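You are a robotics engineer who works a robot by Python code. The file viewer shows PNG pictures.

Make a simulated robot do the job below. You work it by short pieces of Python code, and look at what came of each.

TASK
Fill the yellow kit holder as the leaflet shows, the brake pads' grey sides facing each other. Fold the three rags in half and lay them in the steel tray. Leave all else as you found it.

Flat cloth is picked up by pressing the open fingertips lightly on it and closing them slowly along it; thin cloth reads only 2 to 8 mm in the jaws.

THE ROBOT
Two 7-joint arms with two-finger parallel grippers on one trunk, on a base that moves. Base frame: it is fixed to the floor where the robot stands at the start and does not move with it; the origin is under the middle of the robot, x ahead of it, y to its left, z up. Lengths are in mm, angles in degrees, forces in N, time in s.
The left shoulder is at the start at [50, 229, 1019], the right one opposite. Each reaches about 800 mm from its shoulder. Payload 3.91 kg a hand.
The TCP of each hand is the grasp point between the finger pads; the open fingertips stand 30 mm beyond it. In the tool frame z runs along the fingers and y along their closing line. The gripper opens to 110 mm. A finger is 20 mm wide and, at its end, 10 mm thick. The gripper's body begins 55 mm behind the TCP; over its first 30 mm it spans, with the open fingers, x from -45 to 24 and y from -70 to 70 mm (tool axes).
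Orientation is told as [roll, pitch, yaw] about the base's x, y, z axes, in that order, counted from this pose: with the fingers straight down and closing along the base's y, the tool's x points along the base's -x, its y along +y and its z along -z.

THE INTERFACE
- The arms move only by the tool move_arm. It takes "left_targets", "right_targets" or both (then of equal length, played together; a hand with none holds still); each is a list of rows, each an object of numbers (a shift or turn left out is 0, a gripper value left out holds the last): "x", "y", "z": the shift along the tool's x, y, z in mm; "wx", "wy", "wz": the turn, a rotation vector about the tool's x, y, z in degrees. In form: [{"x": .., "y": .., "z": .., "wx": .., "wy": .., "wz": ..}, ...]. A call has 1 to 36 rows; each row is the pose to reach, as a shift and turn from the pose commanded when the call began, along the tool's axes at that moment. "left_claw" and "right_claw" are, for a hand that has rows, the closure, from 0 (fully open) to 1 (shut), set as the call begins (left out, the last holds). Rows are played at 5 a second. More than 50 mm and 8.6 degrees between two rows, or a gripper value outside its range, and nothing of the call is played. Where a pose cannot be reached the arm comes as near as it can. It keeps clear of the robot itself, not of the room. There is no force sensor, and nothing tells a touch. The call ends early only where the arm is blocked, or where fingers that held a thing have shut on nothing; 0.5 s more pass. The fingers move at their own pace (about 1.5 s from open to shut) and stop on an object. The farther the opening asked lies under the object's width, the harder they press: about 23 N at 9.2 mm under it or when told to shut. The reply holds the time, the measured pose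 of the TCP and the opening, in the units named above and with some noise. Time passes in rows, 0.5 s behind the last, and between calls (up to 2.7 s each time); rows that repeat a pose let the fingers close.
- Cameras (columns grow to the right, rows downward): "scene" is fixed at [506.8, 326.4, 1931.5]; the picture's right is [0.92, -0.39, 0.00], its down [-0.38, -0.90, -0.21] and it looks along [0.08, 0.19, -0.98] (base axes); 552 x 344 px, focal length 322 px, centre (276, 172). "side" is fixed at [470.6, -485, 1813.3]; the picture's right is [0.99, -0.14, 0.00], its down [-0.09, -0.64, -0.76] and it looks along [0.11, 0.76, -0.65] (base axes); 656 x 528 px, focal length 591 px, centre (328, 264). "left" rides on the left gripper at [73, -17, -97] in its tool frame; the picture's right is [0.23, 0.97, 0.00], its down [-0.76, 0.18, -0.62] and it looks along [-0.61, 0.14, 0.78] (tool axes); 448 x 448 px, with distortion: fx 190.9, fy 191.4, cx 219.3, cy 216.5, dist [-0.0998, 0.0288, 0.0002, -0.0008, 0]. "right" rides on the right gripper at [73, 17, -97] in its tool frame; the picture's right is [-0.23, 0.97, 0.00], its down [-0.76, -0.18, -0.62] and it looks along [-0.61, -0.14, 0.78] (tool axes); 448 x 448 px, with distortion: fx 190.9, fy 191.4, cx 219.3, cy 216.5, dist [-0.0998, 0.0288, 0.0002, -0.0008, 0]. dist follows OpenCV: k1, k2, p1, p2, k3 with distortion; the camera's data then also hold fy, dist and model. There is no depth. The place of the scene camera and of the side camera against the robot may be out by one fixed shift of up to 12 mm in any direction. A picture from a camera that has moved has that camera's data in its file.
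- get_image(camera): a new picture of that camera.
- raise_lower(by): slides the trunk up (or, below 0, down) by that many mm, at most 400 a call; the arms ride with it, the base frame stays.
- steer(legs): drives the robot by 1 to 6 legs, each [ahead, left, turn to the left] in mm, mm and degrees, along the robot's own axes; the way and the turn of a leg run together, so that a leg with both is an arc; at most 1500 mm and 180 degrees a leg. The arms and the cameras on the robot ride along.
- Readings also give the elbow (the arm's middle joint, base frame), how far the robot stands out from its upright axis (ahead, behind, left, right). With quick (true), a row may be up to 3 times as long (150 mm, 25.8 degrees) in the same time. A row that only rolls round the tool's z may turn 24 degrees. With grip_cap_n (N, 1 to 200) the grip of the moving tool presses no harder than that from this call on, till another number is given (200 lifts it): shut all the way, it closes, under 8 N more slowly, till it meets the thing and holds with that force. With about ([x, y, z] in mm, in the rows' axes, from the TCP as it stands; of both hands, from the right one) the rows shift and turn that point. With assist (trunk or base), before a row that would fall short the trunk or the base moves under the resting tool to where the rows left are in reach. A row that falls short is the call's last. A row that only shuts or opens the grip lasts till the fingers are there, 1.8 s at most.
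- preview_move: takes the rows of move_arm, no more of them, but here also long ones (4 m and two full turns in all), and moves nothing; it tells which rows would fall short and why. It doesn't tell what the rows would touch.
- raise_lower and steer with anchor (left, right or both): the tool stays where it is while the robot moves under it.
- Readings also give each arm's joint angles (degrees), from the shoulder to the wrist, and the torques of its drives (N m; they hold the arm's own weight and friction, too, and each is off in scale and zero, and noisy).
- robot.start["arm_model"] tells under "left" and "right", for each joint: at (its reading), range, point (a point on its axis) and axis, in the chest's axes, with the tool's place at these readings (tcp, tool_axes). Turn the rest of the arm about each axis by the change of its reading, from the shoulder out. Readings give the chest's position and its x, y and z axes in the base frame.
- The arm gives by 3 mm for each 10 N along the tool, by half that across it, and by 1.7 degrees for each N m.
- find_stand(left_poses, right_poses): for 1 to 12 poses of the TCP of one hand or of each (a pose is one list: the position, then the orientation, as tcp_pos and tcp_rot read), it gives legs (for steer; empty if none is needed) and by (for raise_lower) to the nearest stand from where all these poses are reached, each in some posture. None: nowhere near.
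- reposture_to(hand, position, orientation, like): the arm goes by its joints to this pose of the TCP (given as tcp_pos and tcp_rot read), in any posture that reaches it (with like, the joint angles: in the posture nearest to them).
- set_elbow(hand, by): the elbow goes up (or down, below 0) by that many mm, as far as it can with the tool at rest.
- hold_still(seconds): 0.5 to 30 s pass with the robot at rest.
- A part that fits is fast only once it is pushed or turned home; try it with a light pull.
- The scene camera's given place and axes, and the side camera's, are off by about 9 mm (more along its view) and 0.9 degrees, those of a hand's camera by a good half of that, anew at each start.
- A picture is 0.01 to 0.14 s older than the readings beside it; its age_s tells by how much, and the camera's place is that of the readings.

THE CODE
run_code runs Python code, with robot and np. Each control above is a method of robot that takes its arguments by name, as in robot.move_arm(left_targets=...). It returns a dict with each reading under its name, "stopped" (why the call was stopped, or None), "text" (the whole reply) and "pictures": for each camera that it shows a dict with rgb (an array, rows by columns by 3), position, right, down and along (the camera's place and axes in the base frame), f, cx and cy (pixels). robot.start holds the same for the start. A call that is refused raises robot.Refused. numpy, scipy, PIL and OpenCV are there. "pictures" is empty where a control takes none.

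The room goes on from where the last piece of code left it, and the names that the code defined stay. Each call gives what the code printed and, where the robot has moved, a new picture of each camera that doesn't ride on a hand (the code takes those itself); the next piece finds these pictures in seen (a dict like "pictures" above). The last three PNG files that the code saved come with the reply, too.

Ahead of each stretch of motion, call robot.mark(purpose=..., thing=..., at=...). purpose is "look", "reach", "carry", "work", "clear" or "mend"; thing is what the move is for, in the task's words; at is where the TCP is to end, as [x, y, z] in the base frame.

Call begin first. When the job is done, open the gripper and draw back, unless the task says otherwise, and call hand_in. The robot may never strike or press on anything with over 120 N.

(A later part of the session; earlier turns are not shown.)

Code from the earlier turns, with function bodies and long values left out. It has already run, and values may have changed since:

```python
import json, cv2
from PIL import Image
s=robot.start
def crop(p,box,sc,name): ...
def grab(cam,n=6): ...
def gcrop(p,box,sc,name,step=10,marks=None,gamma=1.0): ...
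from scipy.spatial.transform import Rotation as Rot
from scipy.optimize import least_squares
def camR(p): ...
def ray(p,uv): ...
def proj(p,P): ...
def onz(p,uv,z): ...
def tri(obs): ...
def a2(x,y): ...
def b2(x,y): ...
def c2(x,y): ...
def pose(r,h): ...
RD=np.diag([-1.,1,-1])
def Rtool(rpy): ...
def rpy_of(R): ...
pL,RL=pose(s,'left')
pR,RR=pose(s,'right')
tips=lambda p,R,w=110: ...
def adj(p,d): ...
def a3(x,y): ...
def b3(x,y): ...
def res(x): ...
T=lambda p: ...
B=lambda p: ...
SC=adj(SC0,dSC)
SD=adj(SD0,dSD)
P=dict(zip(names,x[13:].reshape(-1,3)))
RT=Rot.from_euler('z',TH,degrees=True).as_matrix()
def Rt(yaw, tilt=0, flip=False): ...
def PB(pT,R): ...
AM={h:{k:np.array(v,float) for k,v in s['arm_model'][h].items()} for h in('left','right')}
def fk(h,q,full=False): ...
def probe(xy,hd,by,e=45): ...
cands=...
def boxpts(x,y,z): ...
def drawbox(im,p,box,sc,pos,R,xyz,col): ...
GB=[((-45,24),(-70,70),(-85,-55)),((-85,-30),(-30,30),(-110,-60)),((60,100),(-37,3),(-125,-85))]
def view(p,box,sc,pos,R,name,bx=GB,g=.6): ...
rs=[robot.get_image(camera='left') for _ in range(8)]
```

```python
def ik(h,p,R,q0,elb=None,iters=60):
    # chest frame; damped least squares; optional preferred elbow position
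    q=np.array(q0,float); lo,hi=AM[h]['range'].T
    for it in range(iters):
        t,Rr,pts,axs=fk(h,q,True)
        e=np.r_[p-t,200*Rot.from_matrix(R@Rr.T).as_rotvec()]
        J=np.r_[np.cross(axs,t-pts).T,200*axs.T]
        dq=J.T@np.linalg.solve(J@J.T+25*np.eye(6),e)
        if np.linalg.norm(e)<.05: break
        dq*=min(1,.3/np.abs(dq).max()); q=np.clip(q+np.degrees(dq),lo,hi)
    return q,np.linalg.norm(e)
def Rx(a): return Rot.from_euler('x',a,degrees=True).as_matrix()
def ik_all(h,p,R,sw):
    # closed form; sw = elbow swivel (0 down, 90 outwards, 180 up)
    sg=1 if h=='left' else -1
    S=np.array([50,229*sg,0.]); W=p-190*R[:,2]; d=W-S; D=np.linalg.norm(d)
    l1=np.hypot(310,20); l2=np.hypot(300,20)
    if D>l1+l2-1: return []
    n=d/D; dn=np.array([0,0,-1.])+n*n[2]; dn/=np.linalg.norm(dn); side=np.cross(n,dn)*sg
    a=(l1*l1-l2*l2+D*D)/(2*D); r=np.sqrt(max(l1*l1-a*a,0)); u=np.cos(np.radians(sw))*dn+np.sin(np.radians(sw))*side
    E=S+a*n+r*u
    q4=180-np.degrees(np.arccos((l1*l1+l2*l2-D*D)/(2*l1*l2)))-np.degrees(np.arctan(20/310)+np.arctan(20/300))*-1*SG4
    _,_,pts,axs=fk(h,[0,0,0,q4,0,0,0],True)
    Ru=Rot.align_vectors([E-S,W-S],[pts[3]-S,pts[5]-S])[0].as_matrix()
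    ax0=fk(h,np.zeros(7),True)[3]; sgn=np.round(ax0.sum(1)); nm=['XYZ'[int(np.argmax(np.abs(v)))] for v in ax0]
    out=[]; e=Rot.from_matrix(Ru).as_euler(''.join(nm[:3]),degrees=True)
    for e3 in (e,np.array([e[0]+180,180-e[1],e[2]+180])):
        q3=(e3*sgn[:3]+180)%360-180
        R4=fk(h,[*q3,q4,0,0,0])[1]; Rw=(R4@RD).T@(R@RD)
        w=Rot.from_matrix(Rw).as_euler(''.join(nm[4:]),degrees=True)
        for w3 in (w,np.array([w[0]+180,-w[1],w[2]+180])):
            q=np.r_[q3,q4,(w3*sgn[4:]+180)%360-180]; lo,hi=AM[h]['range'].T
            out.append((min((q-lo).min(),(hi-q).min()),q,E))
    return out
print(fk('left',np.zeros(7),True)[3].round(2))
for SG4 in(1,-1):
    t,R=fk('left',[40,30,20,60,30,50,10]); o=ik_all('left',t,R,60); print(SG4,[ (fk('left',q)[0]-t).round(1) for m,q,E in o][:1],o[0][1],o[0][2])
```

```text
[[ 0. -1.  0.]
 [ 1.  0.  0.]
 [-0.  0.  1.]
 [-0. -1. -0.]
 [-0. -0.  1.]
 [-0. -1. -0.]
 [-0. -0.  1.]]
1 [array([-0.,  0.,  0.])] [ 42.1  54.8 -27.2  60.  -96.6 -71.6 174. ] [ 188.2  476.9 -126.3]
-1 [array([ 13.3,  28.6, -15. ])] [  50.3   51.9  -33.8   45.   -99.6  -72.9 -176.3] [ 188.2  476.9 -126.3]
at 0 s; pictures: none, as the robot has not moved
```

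```python
SG4=1
def Rz(a): return Rot.from_euler('z',a,degrees=True).as_matrix()
def grid(x,y,z,st=8): 
    g=[np.linspace(a,b,max(2,int((b-a)/st)+2)) for a,b in(x,y,z)]
    return np.array(np.meshgrid(*g)).reshape(3,-1).T
def handpts(h='left',w=40):
    sg=-1 if h=='left' else 1
    ang=np.linspace(0,6.28,24)
    fl=np.array([[r*np.cos(a),r*np.sin(a),z] for a in ang for z,r in((-105,38),(-125,38),(-145,42),(-170,55),(-190,58),(-215,50))])
    return np.vstack([grid((-24,24),(-68,68),(-105,-55),12),grid((-45,-24),(-17,17),(-105,-62)),grid((64,98),(sg*18-17,sg*18+17),(-122,-88)),fl,
      grid((-13,13),(w/2,w/2+16),(-55,0)),grid((-13,13),(-w/2-16,-w/2),(-55,0))])
def dleaf(pts):
    o=np.array([1134,33,820.]); e=np.array([152,0,259.]); Ln=np.linalg.norm(e); e/=Ln; n=np.array([-e[2],0,e[0]])
    q=pts-o; a=q@e; c=q@n; b=q[:,1]
    return np.sqrt(np.maximum(0,np.maximum(-a,a-Ln))**2+np.maximum(0,np.maximum(b,-421-b))**2+np.maximum(c,0)**2).min()
def best(h,stand,pT,R,sws=(20,40,60,80,100)):
    c=np.array(stand[:3],float); Rc=Rz(stand[3]); o=[]
    for sw in sws:
        sol=[v for v in ik_all(h,Rc.T@(np.array(pT)-c),Rc.T@R,sw) if v[0]>0]
        if sol:
            m,q,E=max(sol,key=lambda v:v[0]); o.append((sw,round(m),q.round().astype(int).tolist(),(c+Rc@E).round().astype(int).tolist()))
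    return o
def tcp_for(tip,R): return np.array(tip,float)-30*R[:,2]
for stand in [(470,25,1100,-18),(435,70,1100,-33),(430,80,1100,-48)]:
    print('STAND',stand,'shoulder',np.array(stand[:3])+Rz(stand[3])@[50,229,0])
    for nm,tip,R in [('pad1',(850,535,835),Rt(-44)),('slotF',(998,85,842),Rt(-90)),('pad2',(969,532,835),Rt(57)),('slotB',(1057,85,842),Rt(90)),('pad2-',(969,532,835),Rt(-123)),
       ('pis2',(1179,473,836),Rt(25,25)),('holeB',(1064,-33,842),Rt(-20,25)),('pin1',(1285,214,840),Rt(0,40)),('pin1f',(1285,214,840),Rt(-25,45,True)),('pin2f',(1223,65,840),Rt(-60,45,True)),('pin2',(1223,65,840),Rt(-60,45)),
       ('pegBf',(1064,-123,846),Rt(-40,45,True)),('nut1',(718,613,822),Rt(80,0)),('spegB',(1064,-188,830),Rt(-35,25))]:
        p=tcp_for(tip,R); print(nm,'leaf',round(dleaf(p+handpts()@R.T)),best('left',stand,p,R,(30,60,90)))
```

```text
STAND (470, 25, 1100, -18) shoulder [ 588.3  227.3 1100. ]
pad1 leaf 540 [(60, 6, [-41, 53, 63, 104, 66, -109, -46], [565, 505, 963]), (90, 28, [98, 119, -102, 104, 85, -86, -40], [550, 535, 1077])]
slotF leaf 116 [(60, 6, [57, 39, -50, 97, 66, -109, -27], [852, 332, 974]), (90, 28, [85, 46, -90, 97, 86, -87, -21], [870, 357, 1080])]
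pad2 leaf 460 [(60, 10, [-9, 67, 30, 81, 63, -105, 55], [678, 502, 986]), (90, 22, [122, 98, -125, 81, 87, -86, 60], [669, 526, 1077])]
slotB leaf 68 [(60, 9, [63, 34, -53, 81, 64, -106, 143], [868, 307, 990]), (90, 28, [85, 41, -90, 81, -93, 87, -32], [881, 328, 1081])]
pad2- leaf 468 [(60, 10, [-9, 67, 30, 81, 63, -105, -125], [678, 502, 986]), (90, 22, [122, 98, -125, 81, 87, -86, -120], [669, 526, 1077])]
pis2 leaf 351 [(30, 30, [42, 46, 3, 59, 24, -85, 17], [809, 389, 953]), (60, 38, [47, 60, -28, 59, 48, -77, 29], [796, 436, 1001]), (90, 51, [74, 69, -78, 59, 72, -64, 37], [797, 456, 1067])]
holeB leaf 78 [(30, 14, [45, 12, -32, 91, 21, -101, 30], [820, 209, 894]), (60, 25, [60, 27, -59, 91, 44, -90, 49], [867, 269, 968]), (90, 43, [84, 32, -92, 91, 63, -72, 62], [892, 286, 1070])]
pin1 leaf 113 [(30, 49, [54, 27, -17, 53, 20, -66, 16], [856, 281, 952]), (60, 51, [63, 38, -49, 53, 41, -59, 29], [864, 324, 995]), (90, 51, [79, 43, -86, 53, 61, -48, 40], [874, 340, 1053])]
pin1f leaf 138 [(30, 28, [52, 31, -13, 51, -136, 59, -20], [848, 309, 950]), (60, 49, [59, 42, -45, 51, -114, 48, -11], [852, 351, 991]), (90, 49, [76, 48, -84, 51, -90, 36, -7], [861, 367, 1047])]
pin2f leaf 24 [(30, 45, [54, 25, -19, 51, -118, 70, -47], [857, 271, 950]), (60, 49, [63, 35, -50, 51, -93, 57, -43], [866, 312, 991]), (90, 49, [77, 40, -86, 51, -64, 44, -46], [878, 327, 1047])]
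pin2 leaf 24 [(30, 45, [54, 25, -19, 51, 62, -70, -47], [857, 271, 950]), (60, 49, [63, 35, -50, 51, 87, -57, -43], [866, 312, 991]), (90, 48, [77, 40, -86, 51, 116, -44, -46], [878, 327, 1047])]
pegBf leaf 77 [(30, 10, [39, 11, -36, 94, 19, -76, -162], [799, 207, 873]), (60, 31, [56, 25, -62, 94, 33, -66, -141], [857, 259, 948]), (90, 50, [80, 29, -94, 94, 43, -52, -121], [892, 269, 1049])]
nut1 leaf 633 [(60, 7, [-55, 36, 81, 103, 64, -108, 55], [465, 474, 958]), (90, 7, [97, 140, -101, 103, 84, -85, 61], [441, 499, 1070])]
spegB leaf 65 [(30, 17, [57, -6, -40, 62, 22, -87, 22], [827, 105, 944]), (60, 27, [69, 4, -66, 62, 46, -78, 35], [867, 138, 995]), (90, 29, [84, 6, -93, 62, 69, -65, 44], [886, 146, 1064])]
STAND (435, 70, 1100, -33) shoulder [ 601.7  234.8 1100. ]
pad1 leaf 540 [(60, 5, [-53, 39, 78, 108, 66, -110, -45], [566, 510, 960]), (90, 11, [96, 136, -99, 108, 85, -86, -39], [550, 540, 1077])]
slotF leaf 116 [(60, 6, [47, 50, -38, 99, -114, 109, 156], [865, 339, 971]), (90, 28, [83, 61, -88, 99, 86, -87, -18], [884, 363, 1080])]
pad2 leaf 460 [(60, 9, [-39, 58, 64, 86, 64, -106, 56], [678, 511, 981]), (90, 29, [100, 114, -103, 86, -94, 86, -118], [669, 537, 1077])]
slotB leaf 68 [(60, 9, [55, 47, -42, 84, -116, 106, -34], [879, 315, 986]), (90, 28, [84, 56, -88, 84, -93, 87, -29], [894, 337, 1080])]
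pad2- leaf 468 [(60, 9, [-39, 58, 64, 86, 64, -106, -124], [678, 511, 981]), (90, 29, [100, 114, -103, 86, -94, 86, 62], [669, 537, 1077])]
pis2 leaf 351 [(30, 27, [23, 53, 25, 65, 24, -88, 19], [812, 399, 940]), (60, 37, [14, 68, 8, 65, 48, -78, 32], [797, 451, 994]), (90, 50, [26, 83, -30, 65, 70, -65, 41], [798, 473, 1067])]
holeB leaf 78 [(30, 12, [40, 22, -21, 94, 21, -103, 32], [830, 214, 891]), (60, 24, [55, 39, -50, 94, -137, 91, -129], [879, 273, 966]), (90, 42, [82, 47, -90, 94, 62, -73, 64], [906, 290, 1070])]
pin1 leaf 113 [(30, 47, [45, 38, -5, 59, 19, -68, 18], [861, 292, 939]), (60, 54, [52, 51, -36, 59, 39, -61, 32], [871, 340, 988]), (90, 57, [74, 59, -80, 59, 58, -50, 44], [883, 358, 1053])]
pin1f leaf 138 [(30, 27, [40, 42, 2, 57, -137, 61, -17], [852, 320, 937]), (60, 47, [45, 56, -28, 57, -117, 49, -6], [857, 368, 983]), (90, 55, [67, 65, -74, 57, -95, 36, 0], [868, 386, 1047])]
pin2f leaf 24 [(30, 44, [45, 36, -6, 57, -120, 70, -43], [862, 282, 937]), (60, 55, [52, 49, -38, 57, -95, 57, -38], [874, 329, 984]), (90, 55, [72, 57, -80, 57, -67, 42, -41], [887, 345, 1047])]
pin2 leaf 24 [(30, 45, [45, 36, -6, 57, 60, -70, -43], [862, 282, 937]), (60, 55, [52, 49, -38, 57, 85, -57, -38], [874, 329, 984]), (90, 51, [72, 57, -80, 57, 113, -42, -41], [887, 345, 1047])]
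pegBf leaf 77 [(30, 12, [36, 19, -25, 95, 18, -77, -160], [809, 211, 870]), (60, 33, [51, 36, -53, 95, 31, -67, -139], [870, 263, 946]), (90, 49, [78, 43, -91, 95, 41, -54, -118], [906, 271, 1049])]
nut1 leaf 633 [(60, 7, [-59, 20, 91, 106, 65, -108, 55], [466, 474, 956])]
spegB leaf 65 [(30, 27, [56, 6, -32, 64, 22, -88, 24], [837, 110, 940]), (60, 36, [67, 17, -61, 64, 45, -79, 37], [878, 143, 993]), (90, 44, [83, 21, -91, 64, 68, -65, 46], [898, 150, 1064])]
STAND (430, 80, 1100, -48) shoulder [ 633.6  196.1 1100. ]
pad1 leaf 540 [(60, 6, [-60, 22, 92, 105, -114, 109, 126], [572, 468, 963])]
slotF leaf 116 [(60, 4, [13, 62, -1, 110, 67, -111, -23], [872, 339, 962]), (90, 28, [56, 84, -61, 110, 85, -87, -17], [893, 366, 1080])]
pad2 leaf 460 [(60, 9, [-57, 43, 86, 85, 64, -106, 50], [682, 479, 982]), (90, 12, [96, 135, -98, 85, 86, -86, 55], [670, 504, 1077])]
slotB leaf 68 [(60, 6, [25, 62, -10, 96, -114, 109, -32], [890, 319, 975]), (90, 28, [71, 80, -75, 96, -94, 87, -26], [906, 344, 1080])]
pad2- leaf 468 [(60, 9, [-57, 43, 86, 85, 64, -106, -130], [682, 479, 982]), (90, 12, [96, 135, -98, 85, 86, -86, -125], [670, 504, 1077])]
pis2 leaf 351 [(30, 26, [-8, 54, 62, 70, 26, -89, 15], [818, 380, 931]), (60, 30, [-36, 62, 61, 70, 49, -79, 29], [798, 435, 988]), (90, 36, [107, 111, -110, 70, 71, -64, 38], [797, 458, 1067])]
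holeB leaf 78 [(30, 8, [26, 32, -2, 106, 22, -107, 33], [844, 208, 872]), (60, 21, [33, 55, -26, 106, 44, -94, 53], [897, 276, 955]), (90, 38, [75, 70, -83, 106, 60, -75, 68], [927, 294, 1070])]
pin1 leaf 113 [(30, 42, [21, 47, 23, 72, 21, -73, 16], [867, 285, 915]), (60, 51, [14, 64, 4, 72, 39, -64, 33], [875, 345, 974]), (90, 64, [28, 81, -34, 72, 56, -51, 47], [889, 367, 1053])]
pin1f leaf 138 [(30, 28, [14, 49, 32, 68, -136, 66, -18], [856, 311, 916]), (60, 47, [1, 64, 18, 68, -117, 52, -6], [858, 368, 971]), (90, 58, [-8, 80, 2, 68, -98, 36, 2], [869, 391, 1047])]
pin2f leaf 24 [(30, 40, [22, 46, 21, 70, -119, 75, -41], [867, 277, 912]), (60, 56, [17, 63, 0, 70, -97, 59, -35], [878, 335, 969]), (90, 68, [34, 78, -42, 70, -71, 41, -38], [894, 357, 1047])]
pin2 leaf 24 [(30, 40, [22, 46, 21, 70, 61, -75, -41], [867, 277, 912]), (60, 56, [17, 63, 0, 70, 83, -59, -35], [878, 335, 969]), (90, 55, [34, 78, -42, 70, 109, -41, -38], [894, 357, 1047])]
pegBf leaf 77 [(30, 12, [21, 29, -6, 107, 18, -81, -160], [821, 207, 853]), (60, 36, [31, 51, -31, 107, 30, -71, -136], [888, 265, 936]), (90, 37, [69, 65, -82, 107, 37, -57, -114], [930, 274, 1049])]
nut1 leaf 633 [(60, 4, [-62, 6, 102, 98, 64, -107, 46], [490, 434, 962])]
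spegB leaf 65 [(30, 20, [45, 22, -20, 81, 22, -95, 26], [861, 109, 907]), (60, 31, [57, 38, -50, 81, 44, -84, 43], [914, 151, 973]), (90, 47, [81, 45, -89, 81, 64, -68, 55], [940, 160, 1064])]
at 0 s; pictures: none, as the robot has not moved
```

```python
stand=(470,25,1150,-18)
def bestb(h,stand,pT,R,sws=(20,40,60,80),br=1):
    c=np.array(stand[:3],float); Rc=Rz(stand[3]); o=[]
    for sw in sws:
        sol=[v for v in ik_all(h,Rc.T@(np.array(pT)-c),Rc.T@R,sw) if v[1][5]*br>0 and v[1][1]<=90 and v[1][1]>-90]
        if sol:
            m,q,E=max(sol,key=lambda v:v[0]); o.append((sw,round(m),q.round().astype(int).tolist(),(c+Rc@E).round().astype(int).tolist()))
    return o
for nm,tip,R in [('pre',(850,470,960),Rt(136)),('pad1',(850,535,835),Rt(136)),('slotF',(998,85,842),Rt(90)),('pad2',(969,532,835),Rt(57)),('slotB',(1057,85,842),Rt(90)),
       ('pis1',(986,337,838),Rt(-10,30,True)),('pis2',(1179,473,838),Rt(0,35,True)),('holeB',(1064,-33,844),Rt(-50,35,True)),('pin1f',(1285,214,840),Rt(-25,45,True)),('pin2f',(1223,65,840),Rt(-60,45,True)),
       ('pegBf',(1064,-123,846),Rt(-60,45,True)),('nut1',(718,613,825),Rt(55,35,True)),('spegB',(1064,-188,832),Rt(-60,35,True))]:
        p=tcp_for(tip,R); print(nm,'leaf',round(dleaf(p+handpts()@R.T)),bestb('left',stand,p,R,(30,50,70)))
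p=tcp_for((850,470,960),Rt(136)); q1=np.array(bestb('left',stand,p,Rt(136),(60,))[0][2],float); q0=np.array(s['left_joint angles'])
for u in np.linspace(0,1,9):
    t,R,pts,_=fk('left',q0+(q1-q0)*u,True); print(T(t+[0,0,1020]),T(pts[3]+[0,0,1020]),T(pts[5]+[0,0,1020]),T(R[:,2]))
```

```text
pre leaf 485 [(30, -27, [-6, 47, 55, 116, -127, 142, -43], [654, 457, 952]), (50, -11, [-29, 56, 63, 116, -109, 126, -32], [606, 503, 1007]), (70, 5, [-60, 62, 78, 116, -96, 110, -28], [572, 530, 1081])]
pad1 leaf 502 [(30, -7, [-12, 36, 58, 102, -145, 122, -66], [609, 425, 912]), (50, 4, [-29, 44, 55, 102, -127, 111, -53], [571, 473, 960]), (70, 18, [-48, 53, 57, 102, -113, 97, -45], [552, 510, 1026])]
slotF leaf 116 [(30, -5, [37, 21, -23, 95, -145, 120, -45], [800, 265, 926]), (50, 5, [45, 33, -40, 95, -127, 110, -33], [827, 315, 972]), (70, 18, [59, 42, -63, 95, -112, 97, -26], [851, 346, 1034])]
pad2 leaf 460 [(30, 1, [9, 47, 36, 79, -148, 114, -141], [705, 435, 950]), (50, 10, [-2, 57, 29, 79, -129, 105, -131], [681, 476, 989]), (70, 21, [-14, 68, 24, 79, -112, 94, -124], [670, 507, 1042])]
slotB leaf 68 [(30, 1, [45, 19, -23, 79, -147, 114, -52], [828, 247, 954]), (50, 9, [52, 29, -42, 79, -128, 106, -42], [849, 290, 993]), (70, 20, [64, 37, -64, 79, -112, 95, -36], [867, 317, 1045])]
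pis1 leaf 316 [(30, 19, [-8, 28, 30, 120, -145, 93, -2], [617, 379, 881]), (50, 24, [-18, 43, 26, 120, -136, 82, 11], [608, 449, 933]), (70, 24, [-29, 58, 24, 120, -130, 69, 24], [615, 501, 1005])]
pis2 leaf 374 [(30, 21, [27, 44, 15, 63, -143, 69, -13], [766, 401, 964]), (50, 35, [25, 54, -1, 63, -129, 62, -4], [755, 438, 994]), (70, 48, [28, 64, -21, 63, -116, 53, 2], [753, 465, 1036])]
holeB leaf 69 [(30, 18, [33, 19, -26, 94, -146, 80, -3], [784, 259, 911]), (50, 28, [42, 31, -44, 94, -136, 71, 9], [818, 306, 956]), (70, 37, [56, 39, -66, 94, -127, 60, 20], [848, 332, 1016])]
pin1f leaf 138 [(30, 30, [50, 30, -13, 45, -134, 52, -24], [844, 301, 990]), (50, 43, [53, 36, -34, 45, -120, 46, -18], [847, 327, 1011]), (70, 43, [60, 42, -56, 45, -104, 39, -14], [854, 345, 1039])]
pin2f leaf 24 [(30, 43, [52, 23, -19, 45, -117, 64, -53], [852, 264, 989]), (50, 43, [56, 30, -39, 45, -100, 57, -50], [859, 290, 1010]), (70, 43, [63, 35, -61, 45, -81, 49, -50], [867, 306, 1039])]
pegBf leaf 66 [(30, 22, [37, 13, -32, 85, -142, 65, -10], [793, 225, 916]), (50, 31, [46, 23, -50, 85, -133, 56, 1], [829, 264, 957]), (70, 39, [59, 30, -71, 85, -125, 45, 12], [860, 285, 1012])]
nut1 leaf 630 [(30, 11, [-26, 3, 83, 124, -153, 85, 6], [471, 304, 873]), (50, 17, [-43, 7, 74, 124, -147, 76, 22], [409, 343, 924]), (70, 6, [-60, 12, 67, 124, -143, 66, 38], [372, 386, 994])]
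spegB leaf 59 [(30, 18, [48, 2, -39, 67, -146, 70, -7], [817, 152, 954]), (50, 31, [56, 9, -56, 67, -133, 63, 2], [848, 179, 986]), (70, 37, [66, 14, -75, 67, -121, 54, 10], [873, 193, 1030])]
[ 314.9  385.1 1023.3] [ 399.2   95.7 1212.5] [ 314.9  384.3 1213.3] [-0.  0. -1.]
[ 251.2  363.2 1031.4] [ 455.1   99.4 1111.2] [ 362.1  375.5 1185.2] [-0.6 -0.1 -0.8]
[ 222.5  326.2 1082.1] [ 473.3  125.7 1004.2] [ 392.1  374.1 1152.9] [-0.9 -0.3 -0.4]
[ 249.8  273.3 1131.5] [456.2 172.8 910.3] [ 408.5  377.5 1125.2] [-0.8 -0.5  0. ]
[ 320.9  220.8 1138.5] [412.7 234.4 844.6] [ 417.5  381.3 1106.8] [-0.5 -0.8  0.2]
[ 402.5  192.4 1089.5] [356.1 301.5 815.5] [ 426.1  380.8 1097. ] [-0.1 -1.  -0. ]
[ 462.   204.9 1003.4] [300.9 364.6 823.3] [ 439.3  372.5 1090.1] [ 0.1 -0.9 -0.5]
[485.6 257.6 917.1] [259.7 415.2 860.3] [ 458.6  355.4 1077.8] [ 0.1 -0.5 -0.8]
[481.8 332.4 861.7] [240.2 448.  913.5] [ 480.6  331.6 1051.7] [ 0.  0. -1.]
at 0 s; pictures: none, as the robot has not moved
```

```python
from scipy.spatial.transform import Slerp
from scipy.interpolate import PchipInterpolator
CMD={}; LAST=[s]
def meas(r,h):
    p,R=pose(r,h); return T(p),RT.T@R
def sync(r,hs=('left','right')):
    LAST[0]=r
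    for h in hs: CMD[h]=meas(r,h)
def show(r,hs=('left',)):
    print('t',r['t'],'stopped',r['stopped'],'chest',T(r['chest position']),r['robot x, y, heading'])
    for h in hs:
        p,R=meas(r,h); c=CMD[h]
        print(h,'tcp',p,'tip',p+30*R[:,2],'err',p-c[0],np.degrees(Rot.from_matrix(R@c[1].T).as_rotvec()),'w',r[h+'_gripper_width'],'\n  q',np.array(r[h+'_joint angles']),'elb',T(r[h+'_elbow']),'tq',r[h+'_joint torques'])
def path(h,wps,step=40,ang=7.5,n=None,ease=True):
    # smooth rows through the waypoints (table axes)
    ps=np.array([CMD[h][0]]+[np.array(w[0],float) for w in wps]); Rs=[CMD[h][1]]
    for w in wps: Rs.append(Rs[-1] if w[1] is None else w[1])
    Rs=Rot.from_matrix(np.array(Rs))
    dl=np.maximum(np.linalg.norm(np.diff(ps,axis=0),axis=1)/step,np.degrees((Rs[1:]*Rs[:-1].inv()).magnitude())/ang)+1e-3
    u=np.r_[0,np.cumsum(dl)]; f=PchipInterpolator(u,ps) if len(u)>2 else (lambda t:ps[0]+np.outer(t/u[-1],ps[1]-ps[0])); sl=Slerp(u,Rs)
    N=n or max(1,int(np.ceil(u[-1]))+(1 if ease and u[-1]>2 else 0))
    while True:
        w=np.ones(N)
        if ease and N>3: w[0]=w[-1]=.5
        t=np.clip(np.cumsum(w)/w.sum()*u[-1],0,u[-1]); pp=f(t); RR=sl(t)
        dp=np.linalg.norm(np.diff(np.vstack([ps[:1],pp]),axis=0),axis=1).max()
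        Ra=Rot.concatenate([Rs[0],RR]); da=np.degrees((Ra[1:]*Ra[:-1].inv()).magnitude()).max()
        if (dp<48 and da<8.3) or n: break
        N+=1
    return list(zip(pp,RR.as_matrix()))
def torows(h,poses):
    p0,R0=CMD[h]; rows=[]
    for p,R in poses:
        d=R0.T@(p-p0); w=np.degrees(Rot.from_matrix(R0.T@R).as_rotvec())
        rows.append(dict(zip(('x','y','z','wx','wy','wz'),[float(v) for v in(*d,*w)])))
    return rows
def claw(w): return float(np.clip(1-w/110,0,1))
def play(left=None,right=None,lw=None,rw=None,prev=False,quiet=False,**kw):
    a={}
    for h,ps,w in(('left',left,lw),('right',right,rw)):
        if ps is not None:
            a[h+'_targets']=torows(h,ps)
            if w is not None and not prev: a[h+'_claw']=claw(w)
    if prev:
        r=robot.preview_move(**a); print(r['text']); return r
    r=robot.move_arm(**a,**kw); LAST[0]=r; hs=[]
    for h,ps in(('left',left),('right',right)):
        if ps is not None: CMD[h]=(np.array(ps[-1][0]),np.array(ps[-1][1])); hs.append(h)
    if not quiet or r['stopped']: show(r,hs)
    if r['stopped'] or 'short' in r['text']: print(r['text'][:700])
    return r
def mark(purpose,thing,pT): robot.mark(purpose=purpose,thing=thing,at=[float(v) for v in B(pT)])
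sync(s)
Rpre=Rt(136); ppre=np.array([835,455,950.])
pc=Rz(18)@(ppre-[470,25,1150]); Rc=Rz(18)@Rpre
q=bestb('left',stand,ppre,Rpre,(70,)); print(q)
mark('reach','brake pad',ppre)
r=robot.raise_lower(by=130); sync(r); show(r,('left','right'))
ch=np.array(r['chest position'])
r=robot.reposture_to(hand='left',position=[float(v) for v in ch+pc],orientation=[float(v) for v in rpy_of(Rc)],like=[float(v) for v in q[0][2]]); sync(r); show(r)
rp=path('right',[(T([350,-210,1060]),None),(T([220,-400,980]),RT.T@Rt(-30))])
play(right=rp,prev=True)
```

```text
[(70, 8, [-56, 57, 70, 121, -101, 107, -27], [554, 522, 1057])]
t 2.2 stopped None chest [   0.2   -0.  1149.6] [-1.0, -1.5, 0.2]
left tcp [ 314.8  385.2 1152. ] tip [ 314.8  385.4 1122. ] err [0. 0. 0.] [0. 0. 0.] w 109.9 
  q [127.3   9.4  58.4 122.8  46.9  87.2  37.8] elb [ 399.7   95.5 1341. ] tq [6.96, -3.63, -5.01, -4.9, -0.05, 0.04, 0.08]
right tcp [ 354.  -215.8 1100.7] tip [ 353.9 -215.9 1070.7] err [0. 0. 0.] [0. 0. 0.] w 109.9 
  q [ 108.3   12.8  -86.4   90.4  -71.9   97.5 -101.1] elb [ 137.  -418.1 1247.1] tq [14.1, 0.09, 6.43, -1.24, 0.21, 0.04, -0.15]
t 8.5 stopped None chest [   0.1    0.1 1148.6] [-1.0, -1.5, 0.2]
left tcp [462.2 323.7 949.6] tip [462.2 323.8 919.6] err [0. 0. 0.] [0. 0. 0.] w 109.9 
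  q [ -53.3   56.4   68.4  120.9 -102.2  108.4  -26.9] elb [ 208.2  456.7 1049. ] tq [0.31, 7.51, 5.94, 1.03, -0.05, 0.01, -0.01]
every row is in reach
at 9 s; pictures: scene, side
```

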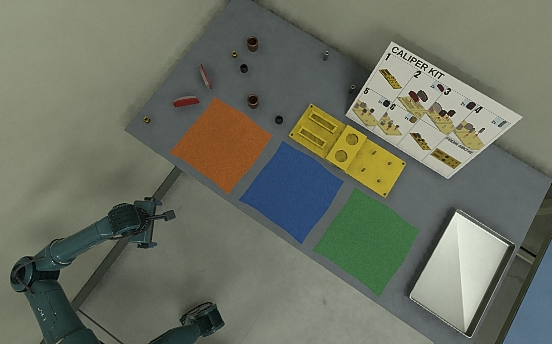

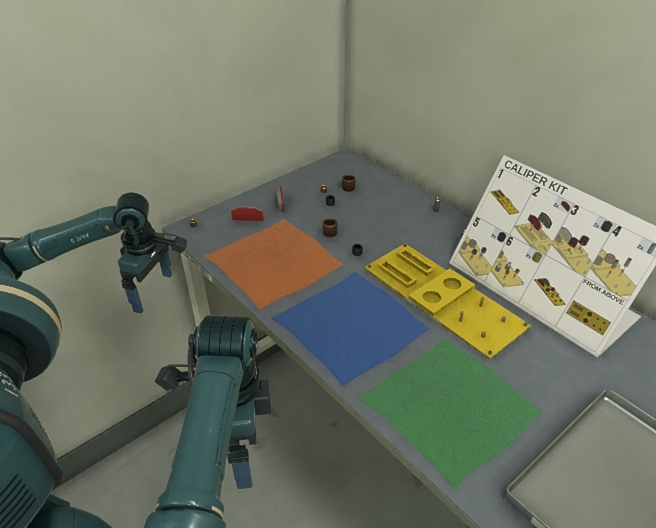

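```python
mark('clear','right hand out of the way of the kit holder',rp[-1][0])
r=play(right=rp)
mark('reach','brake pad',ppre)
r=robot.steer(legs=[[300,160,14.5]]); sync(r); show(r); print(r['stands out'])
```

```text
t 11.5 stopped None chest [  -0.     0.1 1148.4] [-1.0, -1.5, 0.2]
right tcp [ -31.2 -454.8  979.8] tip [ -31.  -454.9  949.8] err [-0.6  0.7 -0.2] [-0.  -0.4  0.2] w 109.9 
  q [  99.7  113.6  -91.8  141.1  -87.    97.1 -122.4] elb [-326.5 -409.7 1130. ] tq [0.48, -2.09, 4.71, 0.19, 0.01, 0.05, -0.22]
t 13.8 stopped None chest [ 339.2   13.5 1148.4] [277.7, 194.3, 14.0]
left tcp [707.1 441.4 950.2] tip [707.1 441.5 920.2] err [0. 0. 0.] [0. 0. 0.] w 109.9 
  q [ -53.3   56.4   68.5  120.9 -102.1  108.5  -26.9] elb [ 428.7  507.9 1049.2] tq [0.72, 7.25, 6.12, 1.59, -0.08, -0.06, 0.03]
[310.0, 300.0, 590.0, 580.0]
at 14 s; pictures: scene, side
```

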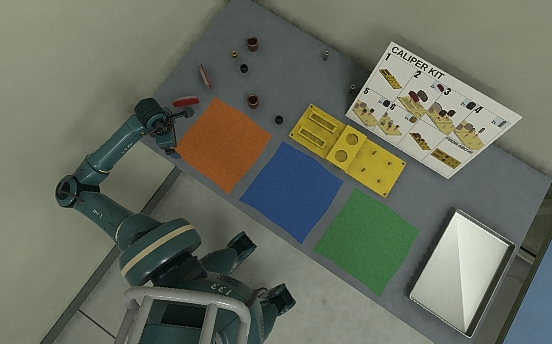

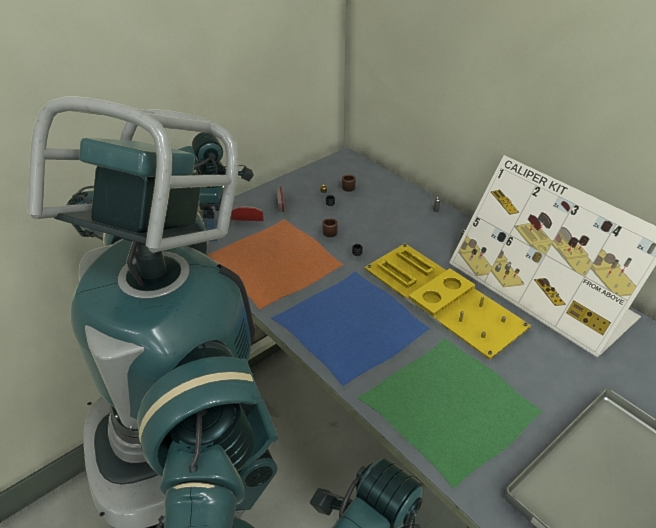

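```python
PICS={}
def snap(name,h='left',n=5):
    p=grab(h,n); p['read']=meas(LAST[0],h); p['cmd']=CMD[h]; p['w']=LAST[0][h+'_gripper_width']; p['h']=h
    p['position']=T(p['position'])
    for k in('right','down','along'): p[k]=T(p[k])
    PICS[name]=p; return p
def toT(p):
    q=dict(p)
    for k in('position','right','down','along'): q[k]=T(p[k])
    return q
SCT,SDT=toT(SC),toT(SD)
snap('w0')
x,y,hd=LAST[0]['robot x, y, heading']; d=Rz(hd).T@(B([468,25,0])-[x,y,0]); print(d)
r=robot.steer(legs=[[float(d[0]),float(d[1]),0]]); sync(r); show(r); print(r['text'][:200])
p=snap('w1')
gcrop(PICS['w0'],(0,0,448,300),2.6,'a.png',40); gcrop(p,(0,0,448,300),2.6,'b.png',40)
pp,RR=p['read']; print(RR.T@(p['position']-pp),(RR.T@camR(p)).T.round(4).tolist())
pp,RR=PICS['w0']['read']; print(RR.T@(PICS['w0']['position']-pp),(RR.T@camR(PICS['w0'])).T.round(4).tolist())
```

```text
[119.  52.   0.]
t 15.4 stopped None chest [ 470.3   25.2 1148.2] [383.2, 276.5, 14.6]
left tcp [838.5 452.5 949.6] tip [838.5 452.5 919.6] err [0. 0. 0.] [0. 0. 0.] w 109.9 
  q [ -53.3   56.4   68.5  120.9 -102.1  108.5  -26.9] elb [ 559.7  519.2 1048.9] tq [0.89, 7.13, 5.94, 1.5, 0.01, -0.06, 0.05]
t: 15.4
left_tcp_pos: [461.9, 833.4, 949.6]
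left_tcp_rot: [0.0, -0.1, 168.3]
left_gripper_width: 109.9
left_joint angles: [-53.3, 56.4, 68.5, 120.9, -102.1, 108.5, -26.9]
left_joint torques: [0.89, 7.
[ 73.  -16.5 -96.6] [[0.2277, 0.9737, 0.0006], [-0.761, 0.1783, -0.6238], [-0.6075, 0.1415, 0.7816]]
[ 73.  -17.  -96.8] [[0.2291, 0.9734, -0.0006], [-0.761, 0.1787, -0.6237], [-0.607, 0.1434, 0.7817]]
at 15 s; pictures: scene, side, a.png, b.png
```

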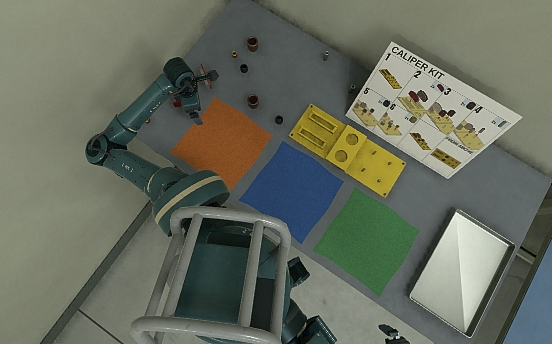

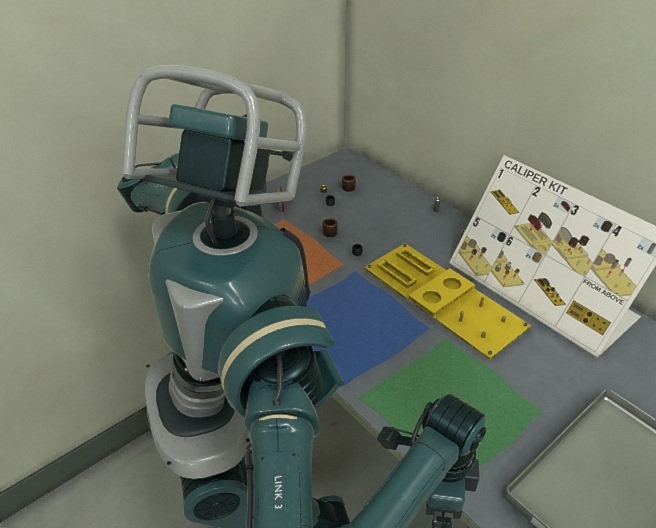

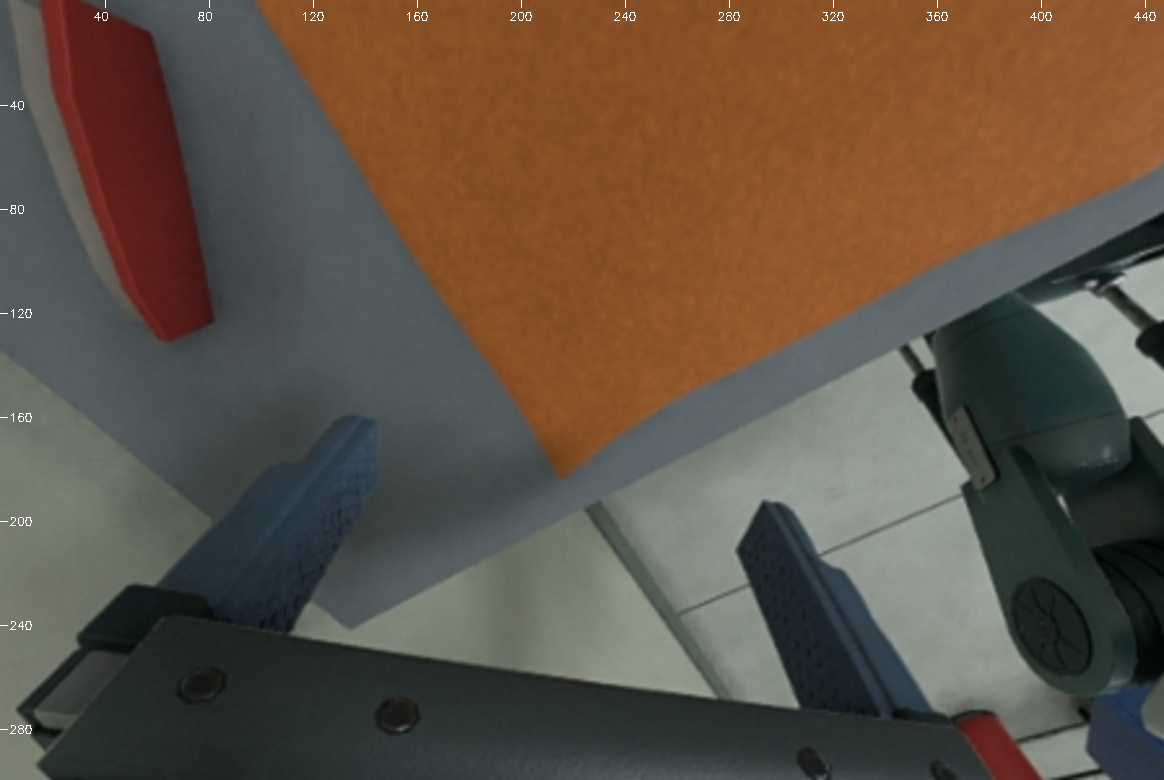

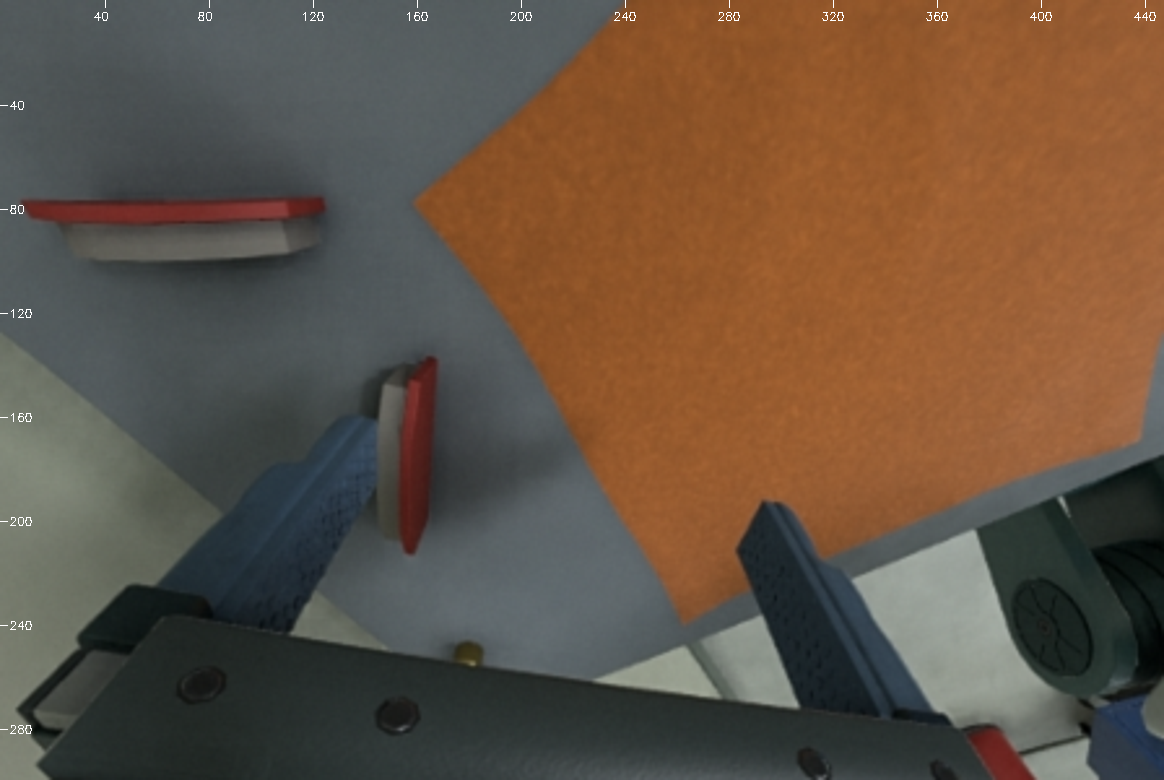

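```python
def tile(items,name,cols=2):
    ims=[]
    for it in items:
        p,box,sc=it[:3]; gcrop(p,box,sc,'_t.png',10 if sc>4 else 20,it[3] if len(it)>3 else None,gamma=it[4] if len(it)>4 else .75); ims.append(Image.open('_t.png').copy())
    w=max(i.width for i in ims); h=max(i.height for i in ims); rows=(len(ims)+cols-1)//cols
    o=Image.new('RGB',(w*cols,h*rows))
    for k,i in enumerate(ims): o.paste(i,(k%cols*w,k//cols*h))
    import os; os.remove('_t.png'); o.save(name)
w0,w1=PICS['w0'],PICS['w1']
tile([(w0,(110,145,170,205),10),(w0,(270,180,330,240),10)],'a.png')
tile([(w1,(130,125,190,185),10),(w1,(130,165,190,225),10),(w1,(0,60,60,120),10),(w1,(80,60,140,120),10)],'b.png')
tile([(w0,(40,90,100,150),10),(w0,(0,0,75,60),8),(w0,(185,150,245,210),10),(w1,(235,195,295,255),10)],'c.png')
```

```text
at 15 s; pictures: a.png, b.png, c.png
```

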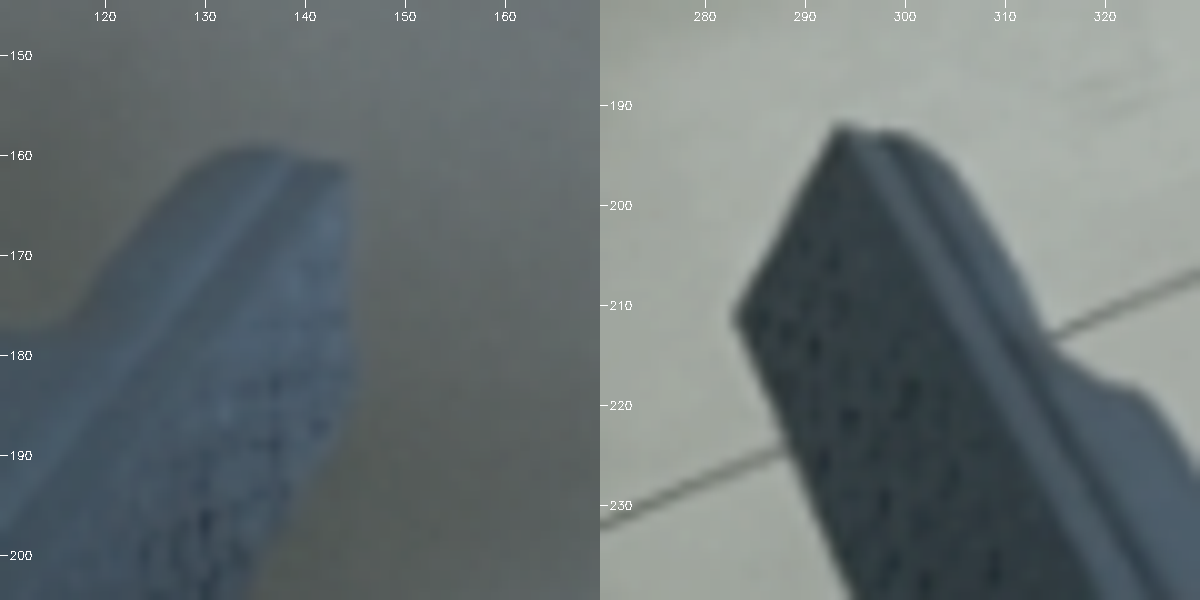

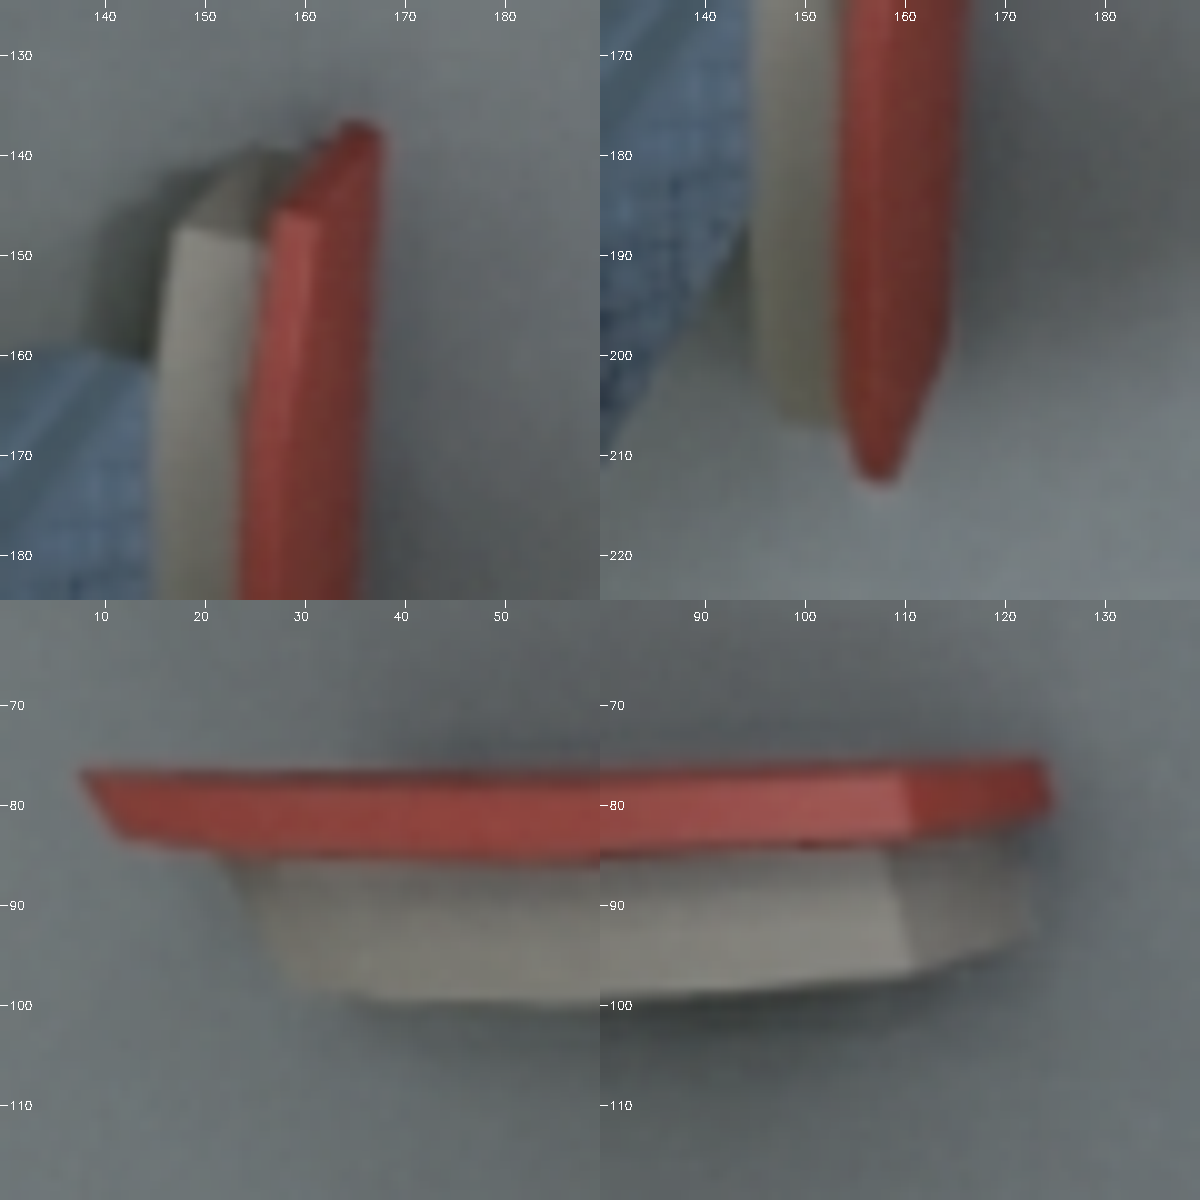

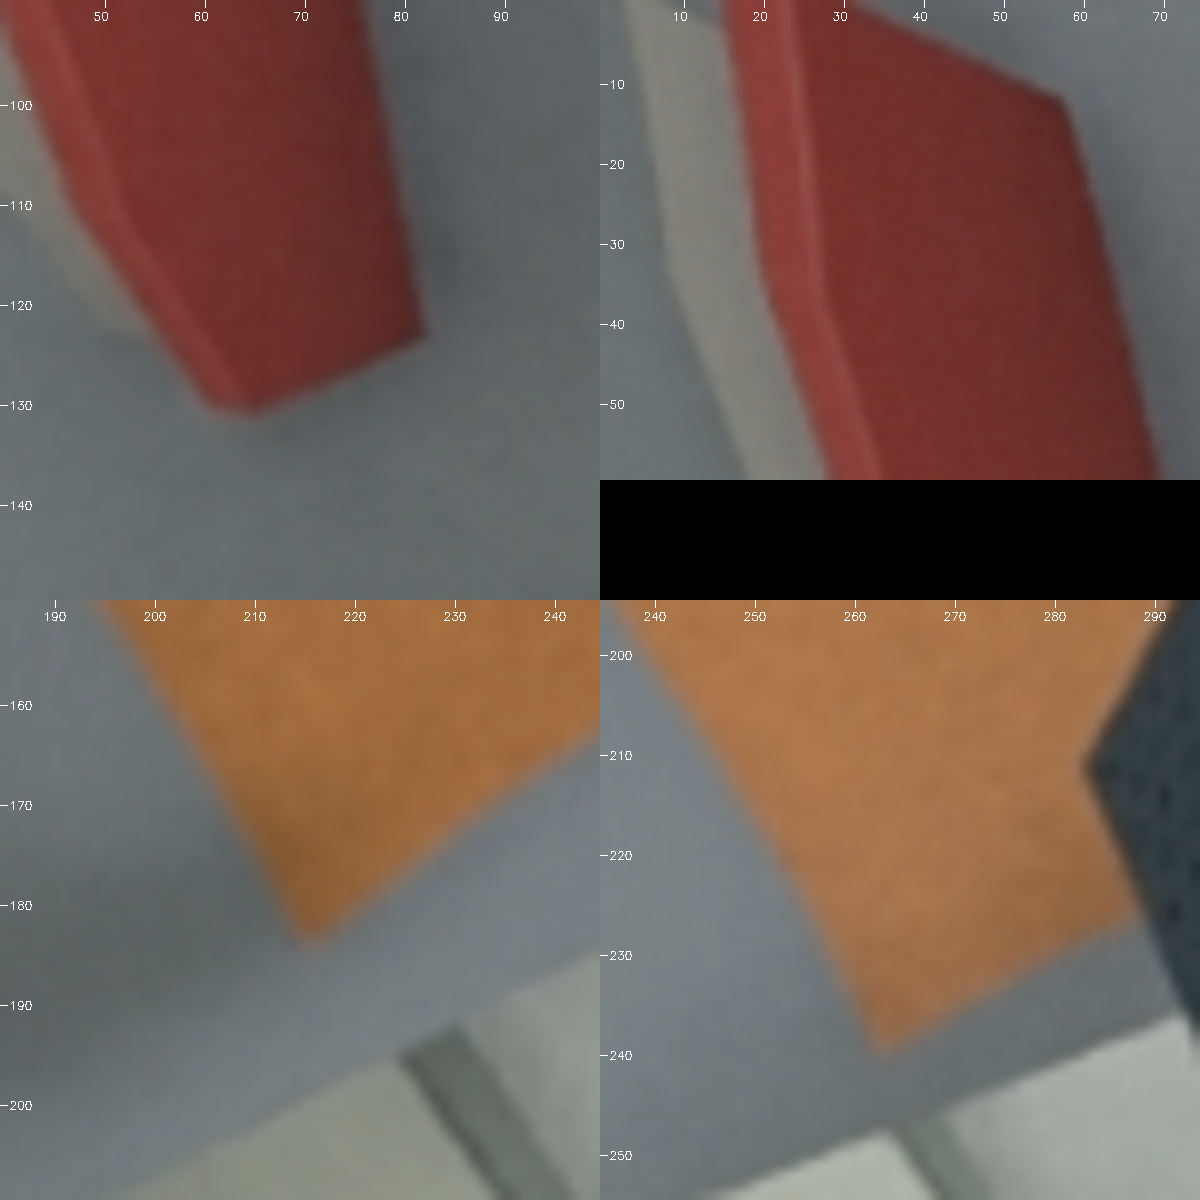

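```python
def orth(M):
    u,_,vt=np.linalg.svd(M); return u@vt
MP={'left':np.array([73,-17,-97.]),'right':np.array([73,17,-97.])}
MR={'left':orth(np.array([[0.2284,0.9736,0],[-0.761,0.1785,-0.6237],[-0.6072,0.1425,0.7817]]).T),
    'right':orth(np.array([[-0.2284,0.9736,0],[-0.761,-0.1785,-0.6237],[-0.6072,-0.1425,0.7817]]).T)}
DM={'left':np.zeros(6),'right':np.zeros(6)}
def toolof(p):
    h=p['h']; R=camR(p)@MR[h].T; return p['position']-R@MP[h],R
def mk(p,pos,R):
    q=dict(p); q['position']=pos; q['right'],q['down'],q['along']=R.T; return q
def camtool(p,dm=None):
    h=p['h']; dm=DM[h] if dm is None else dm
    return mk(p,MP[h]+dm[:3],Rot.from_rotvec(np.radians(dm[3:])).as_matrix()@MR[h])
def cam(p,dm=None,dp=None):
    if isinstance(p,str): p=PICS[p]
    t,R=toolof(p); c=camtool(p,dm)
    if dp is not None: t=t+dp[:3]; R=Rot.from_rotvec(np.radians(dp[3:])).as_matrix()@R
    return mk(p,t+R@c['position'],R@camR(c))
FOBS=[((10,-54.95,30),(144.8,160.7)),((-10,-54.95,30),(145.2,184.5)),((10,54.95,30),(293.3,191.3)),((-10,54.95,30),(282.6,211.3))]
OBS=[('w0','o4',(215.3,185)),('w1','o4',(263,241)),('w0','pA',(57.3,11.7)),('w1','pA',(168.2,137.3)),('w0','pB',(82.5,123.2)),('w1','pB',(164.5,199)),('w0','pC',(65,131.5)),('w1','pC',(158.8,213.2))]
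def BA(obs,h='left',sp=.4,sr=.12,fobs=None,flat=(),upd=True,verbose=True):
    fobs=FOBS if fobs is None else fobs
    pn=sorted({o[0] for o in obs}); kn=sorted({o[1] for o in obs})
    X0=[tri([(cam(o[0]),o[2]) for o in obs if o[1]==k])[0] for k in kn]
    def un(x): return x[:6],dict(zip(pn,x[6:6+6*len(pn)].reshape(-1,6))),dict(zip(kn,x[6+6*len(pn):].reshape(-1,3)))
    def f(x):
        dm,dp,X=un(x); cs={n:cam(n,dm,dp[n]) for n in pn}; ct=camtool(PICS[pn[0]],dm)
        r=[dm[:3]/3.5,dm[3:]/.4]+[np.r_[d[:3]/sp,d[3:]/sr] for d in dp.values()]
        r+=[(proj(ct,np.array(P_,float))-uv)/.4 for P_,uv in fobs]
        for g in flat: zs=np.array([X[k][2] for k in g]); r.append((zs-zs.mean())/.3)
        r+=[(proj(cs[n],X[k])-uv)/.4 for n,k,uv in obs]
        return np.concatenate(r)
    so=least_squares(f,np.r_[DM[h],np.zeros(6*len(pn)),np.ravel(X0)]); dm,dp,X=un(so.x)
    sd=np.sqrt(np.diag(np.linalg.inv(so.jac.T@so.jac)))
    if upd: DM[h]=dm.copy()
    if verbose:
        print('dm',dm.round(2).tolist(),'sd',sd[:6].round(2).tolist(),'cost',round(so.cost,1),'max px',np.abs(so.fun[-2*len(obs):]).max().round(1)*.4)
        for k,e in zip(kn,sd[6+6*len(pn):].reshape(-1,3)): print(' ',k,X[k],e)
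    return X,dp
X,dp=BA(OBS)
print([ (proj(camtool(w1),np.array(a,float))-b) for a,b in FOBS])
c=cam('w1'); z=X['o4'][2]
print('o1',onz(c,(159,77),z),P['o1']@RT,'o3',onz(c,(438,169),z),P['o3']@RT)
```

```text
dm [-2.6, 0.57, 3.64, 0.01, -0.37, 0.35] sd [0.79, 1.01, 0.59, 0.32, 0.35, 0.2] cost 5.3 max px 0.12
  o4 [664.4 474.3 821.5] [1.7 1.3 2.9]
  pA [876.  499.7 817.7] [0.9 1.  1.9]
  pB [812.  562.4 815.6] [1.1 1.4 2. ]
  pC [811.5 563.  847.4] [0.9 1.3 1.7]
[array([ 0.2, -0.5]), array([-0. ,  0.7]), array([-0. , -0.2]), array([-0.2,  0.1])]
o1 [926.5 467.6 821.5] [928.7 469.2 817.1] o3 [664.8 216.8 821.5] [663.3 216.8 817. ]
at 15 s; pictures: none, as the robot has not moved
```

```python
def resync(h='left',name='_'):
    p=snap(name,h,1); CMD[h]=toolof(p)
CMD['left']=toolof(w1)
Rg=Rt(135.6); g=np.array([849.3,536.4,817.5+18+30])
mark('reach','brake pad',g)
r=play(path('left',[(g+[-2,-8,50],Rg),(g+[0,0,25],Rg),(g,Rg)],step=30),lw=42)
p=snap('g1'); t,R=toolof(p); print(t,t-CMD['left'][0],np.degrees(Rot.from_matrix(R@CMD['left'][1].T).as_rotvec()))
gcrop(p,(60,0,380,280),4,'a.png',20,proj(cam(p),np.array([X['pA'],X['pB'],X['pC']])),gamma=.75)
```

```text
t 17.0 stopped None chest [ 470.4   25.1 1148.3] [383.6, 276.8, 14.6]
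left tcp [849.7 536.6 865.8] tip [849.5 536.5 835.8] err [0.4 0.2 0.3] [-0.1  0.3 -0.1] w 42.2 
  q [ -49.8   53.    58.3  101.8 -111.9   97.   -45.9] elb [ 551.9  511.  1029. ] tq [0.51, 8.7, 6.29, 2.15, -0.18, -0.32, 0.06]
[849.5 536.3 865.7] [ 0.2 -0.1  0.2] [-0.1  0.2 -0. ]
at 17 s; pictures: scene, side, a.png
```

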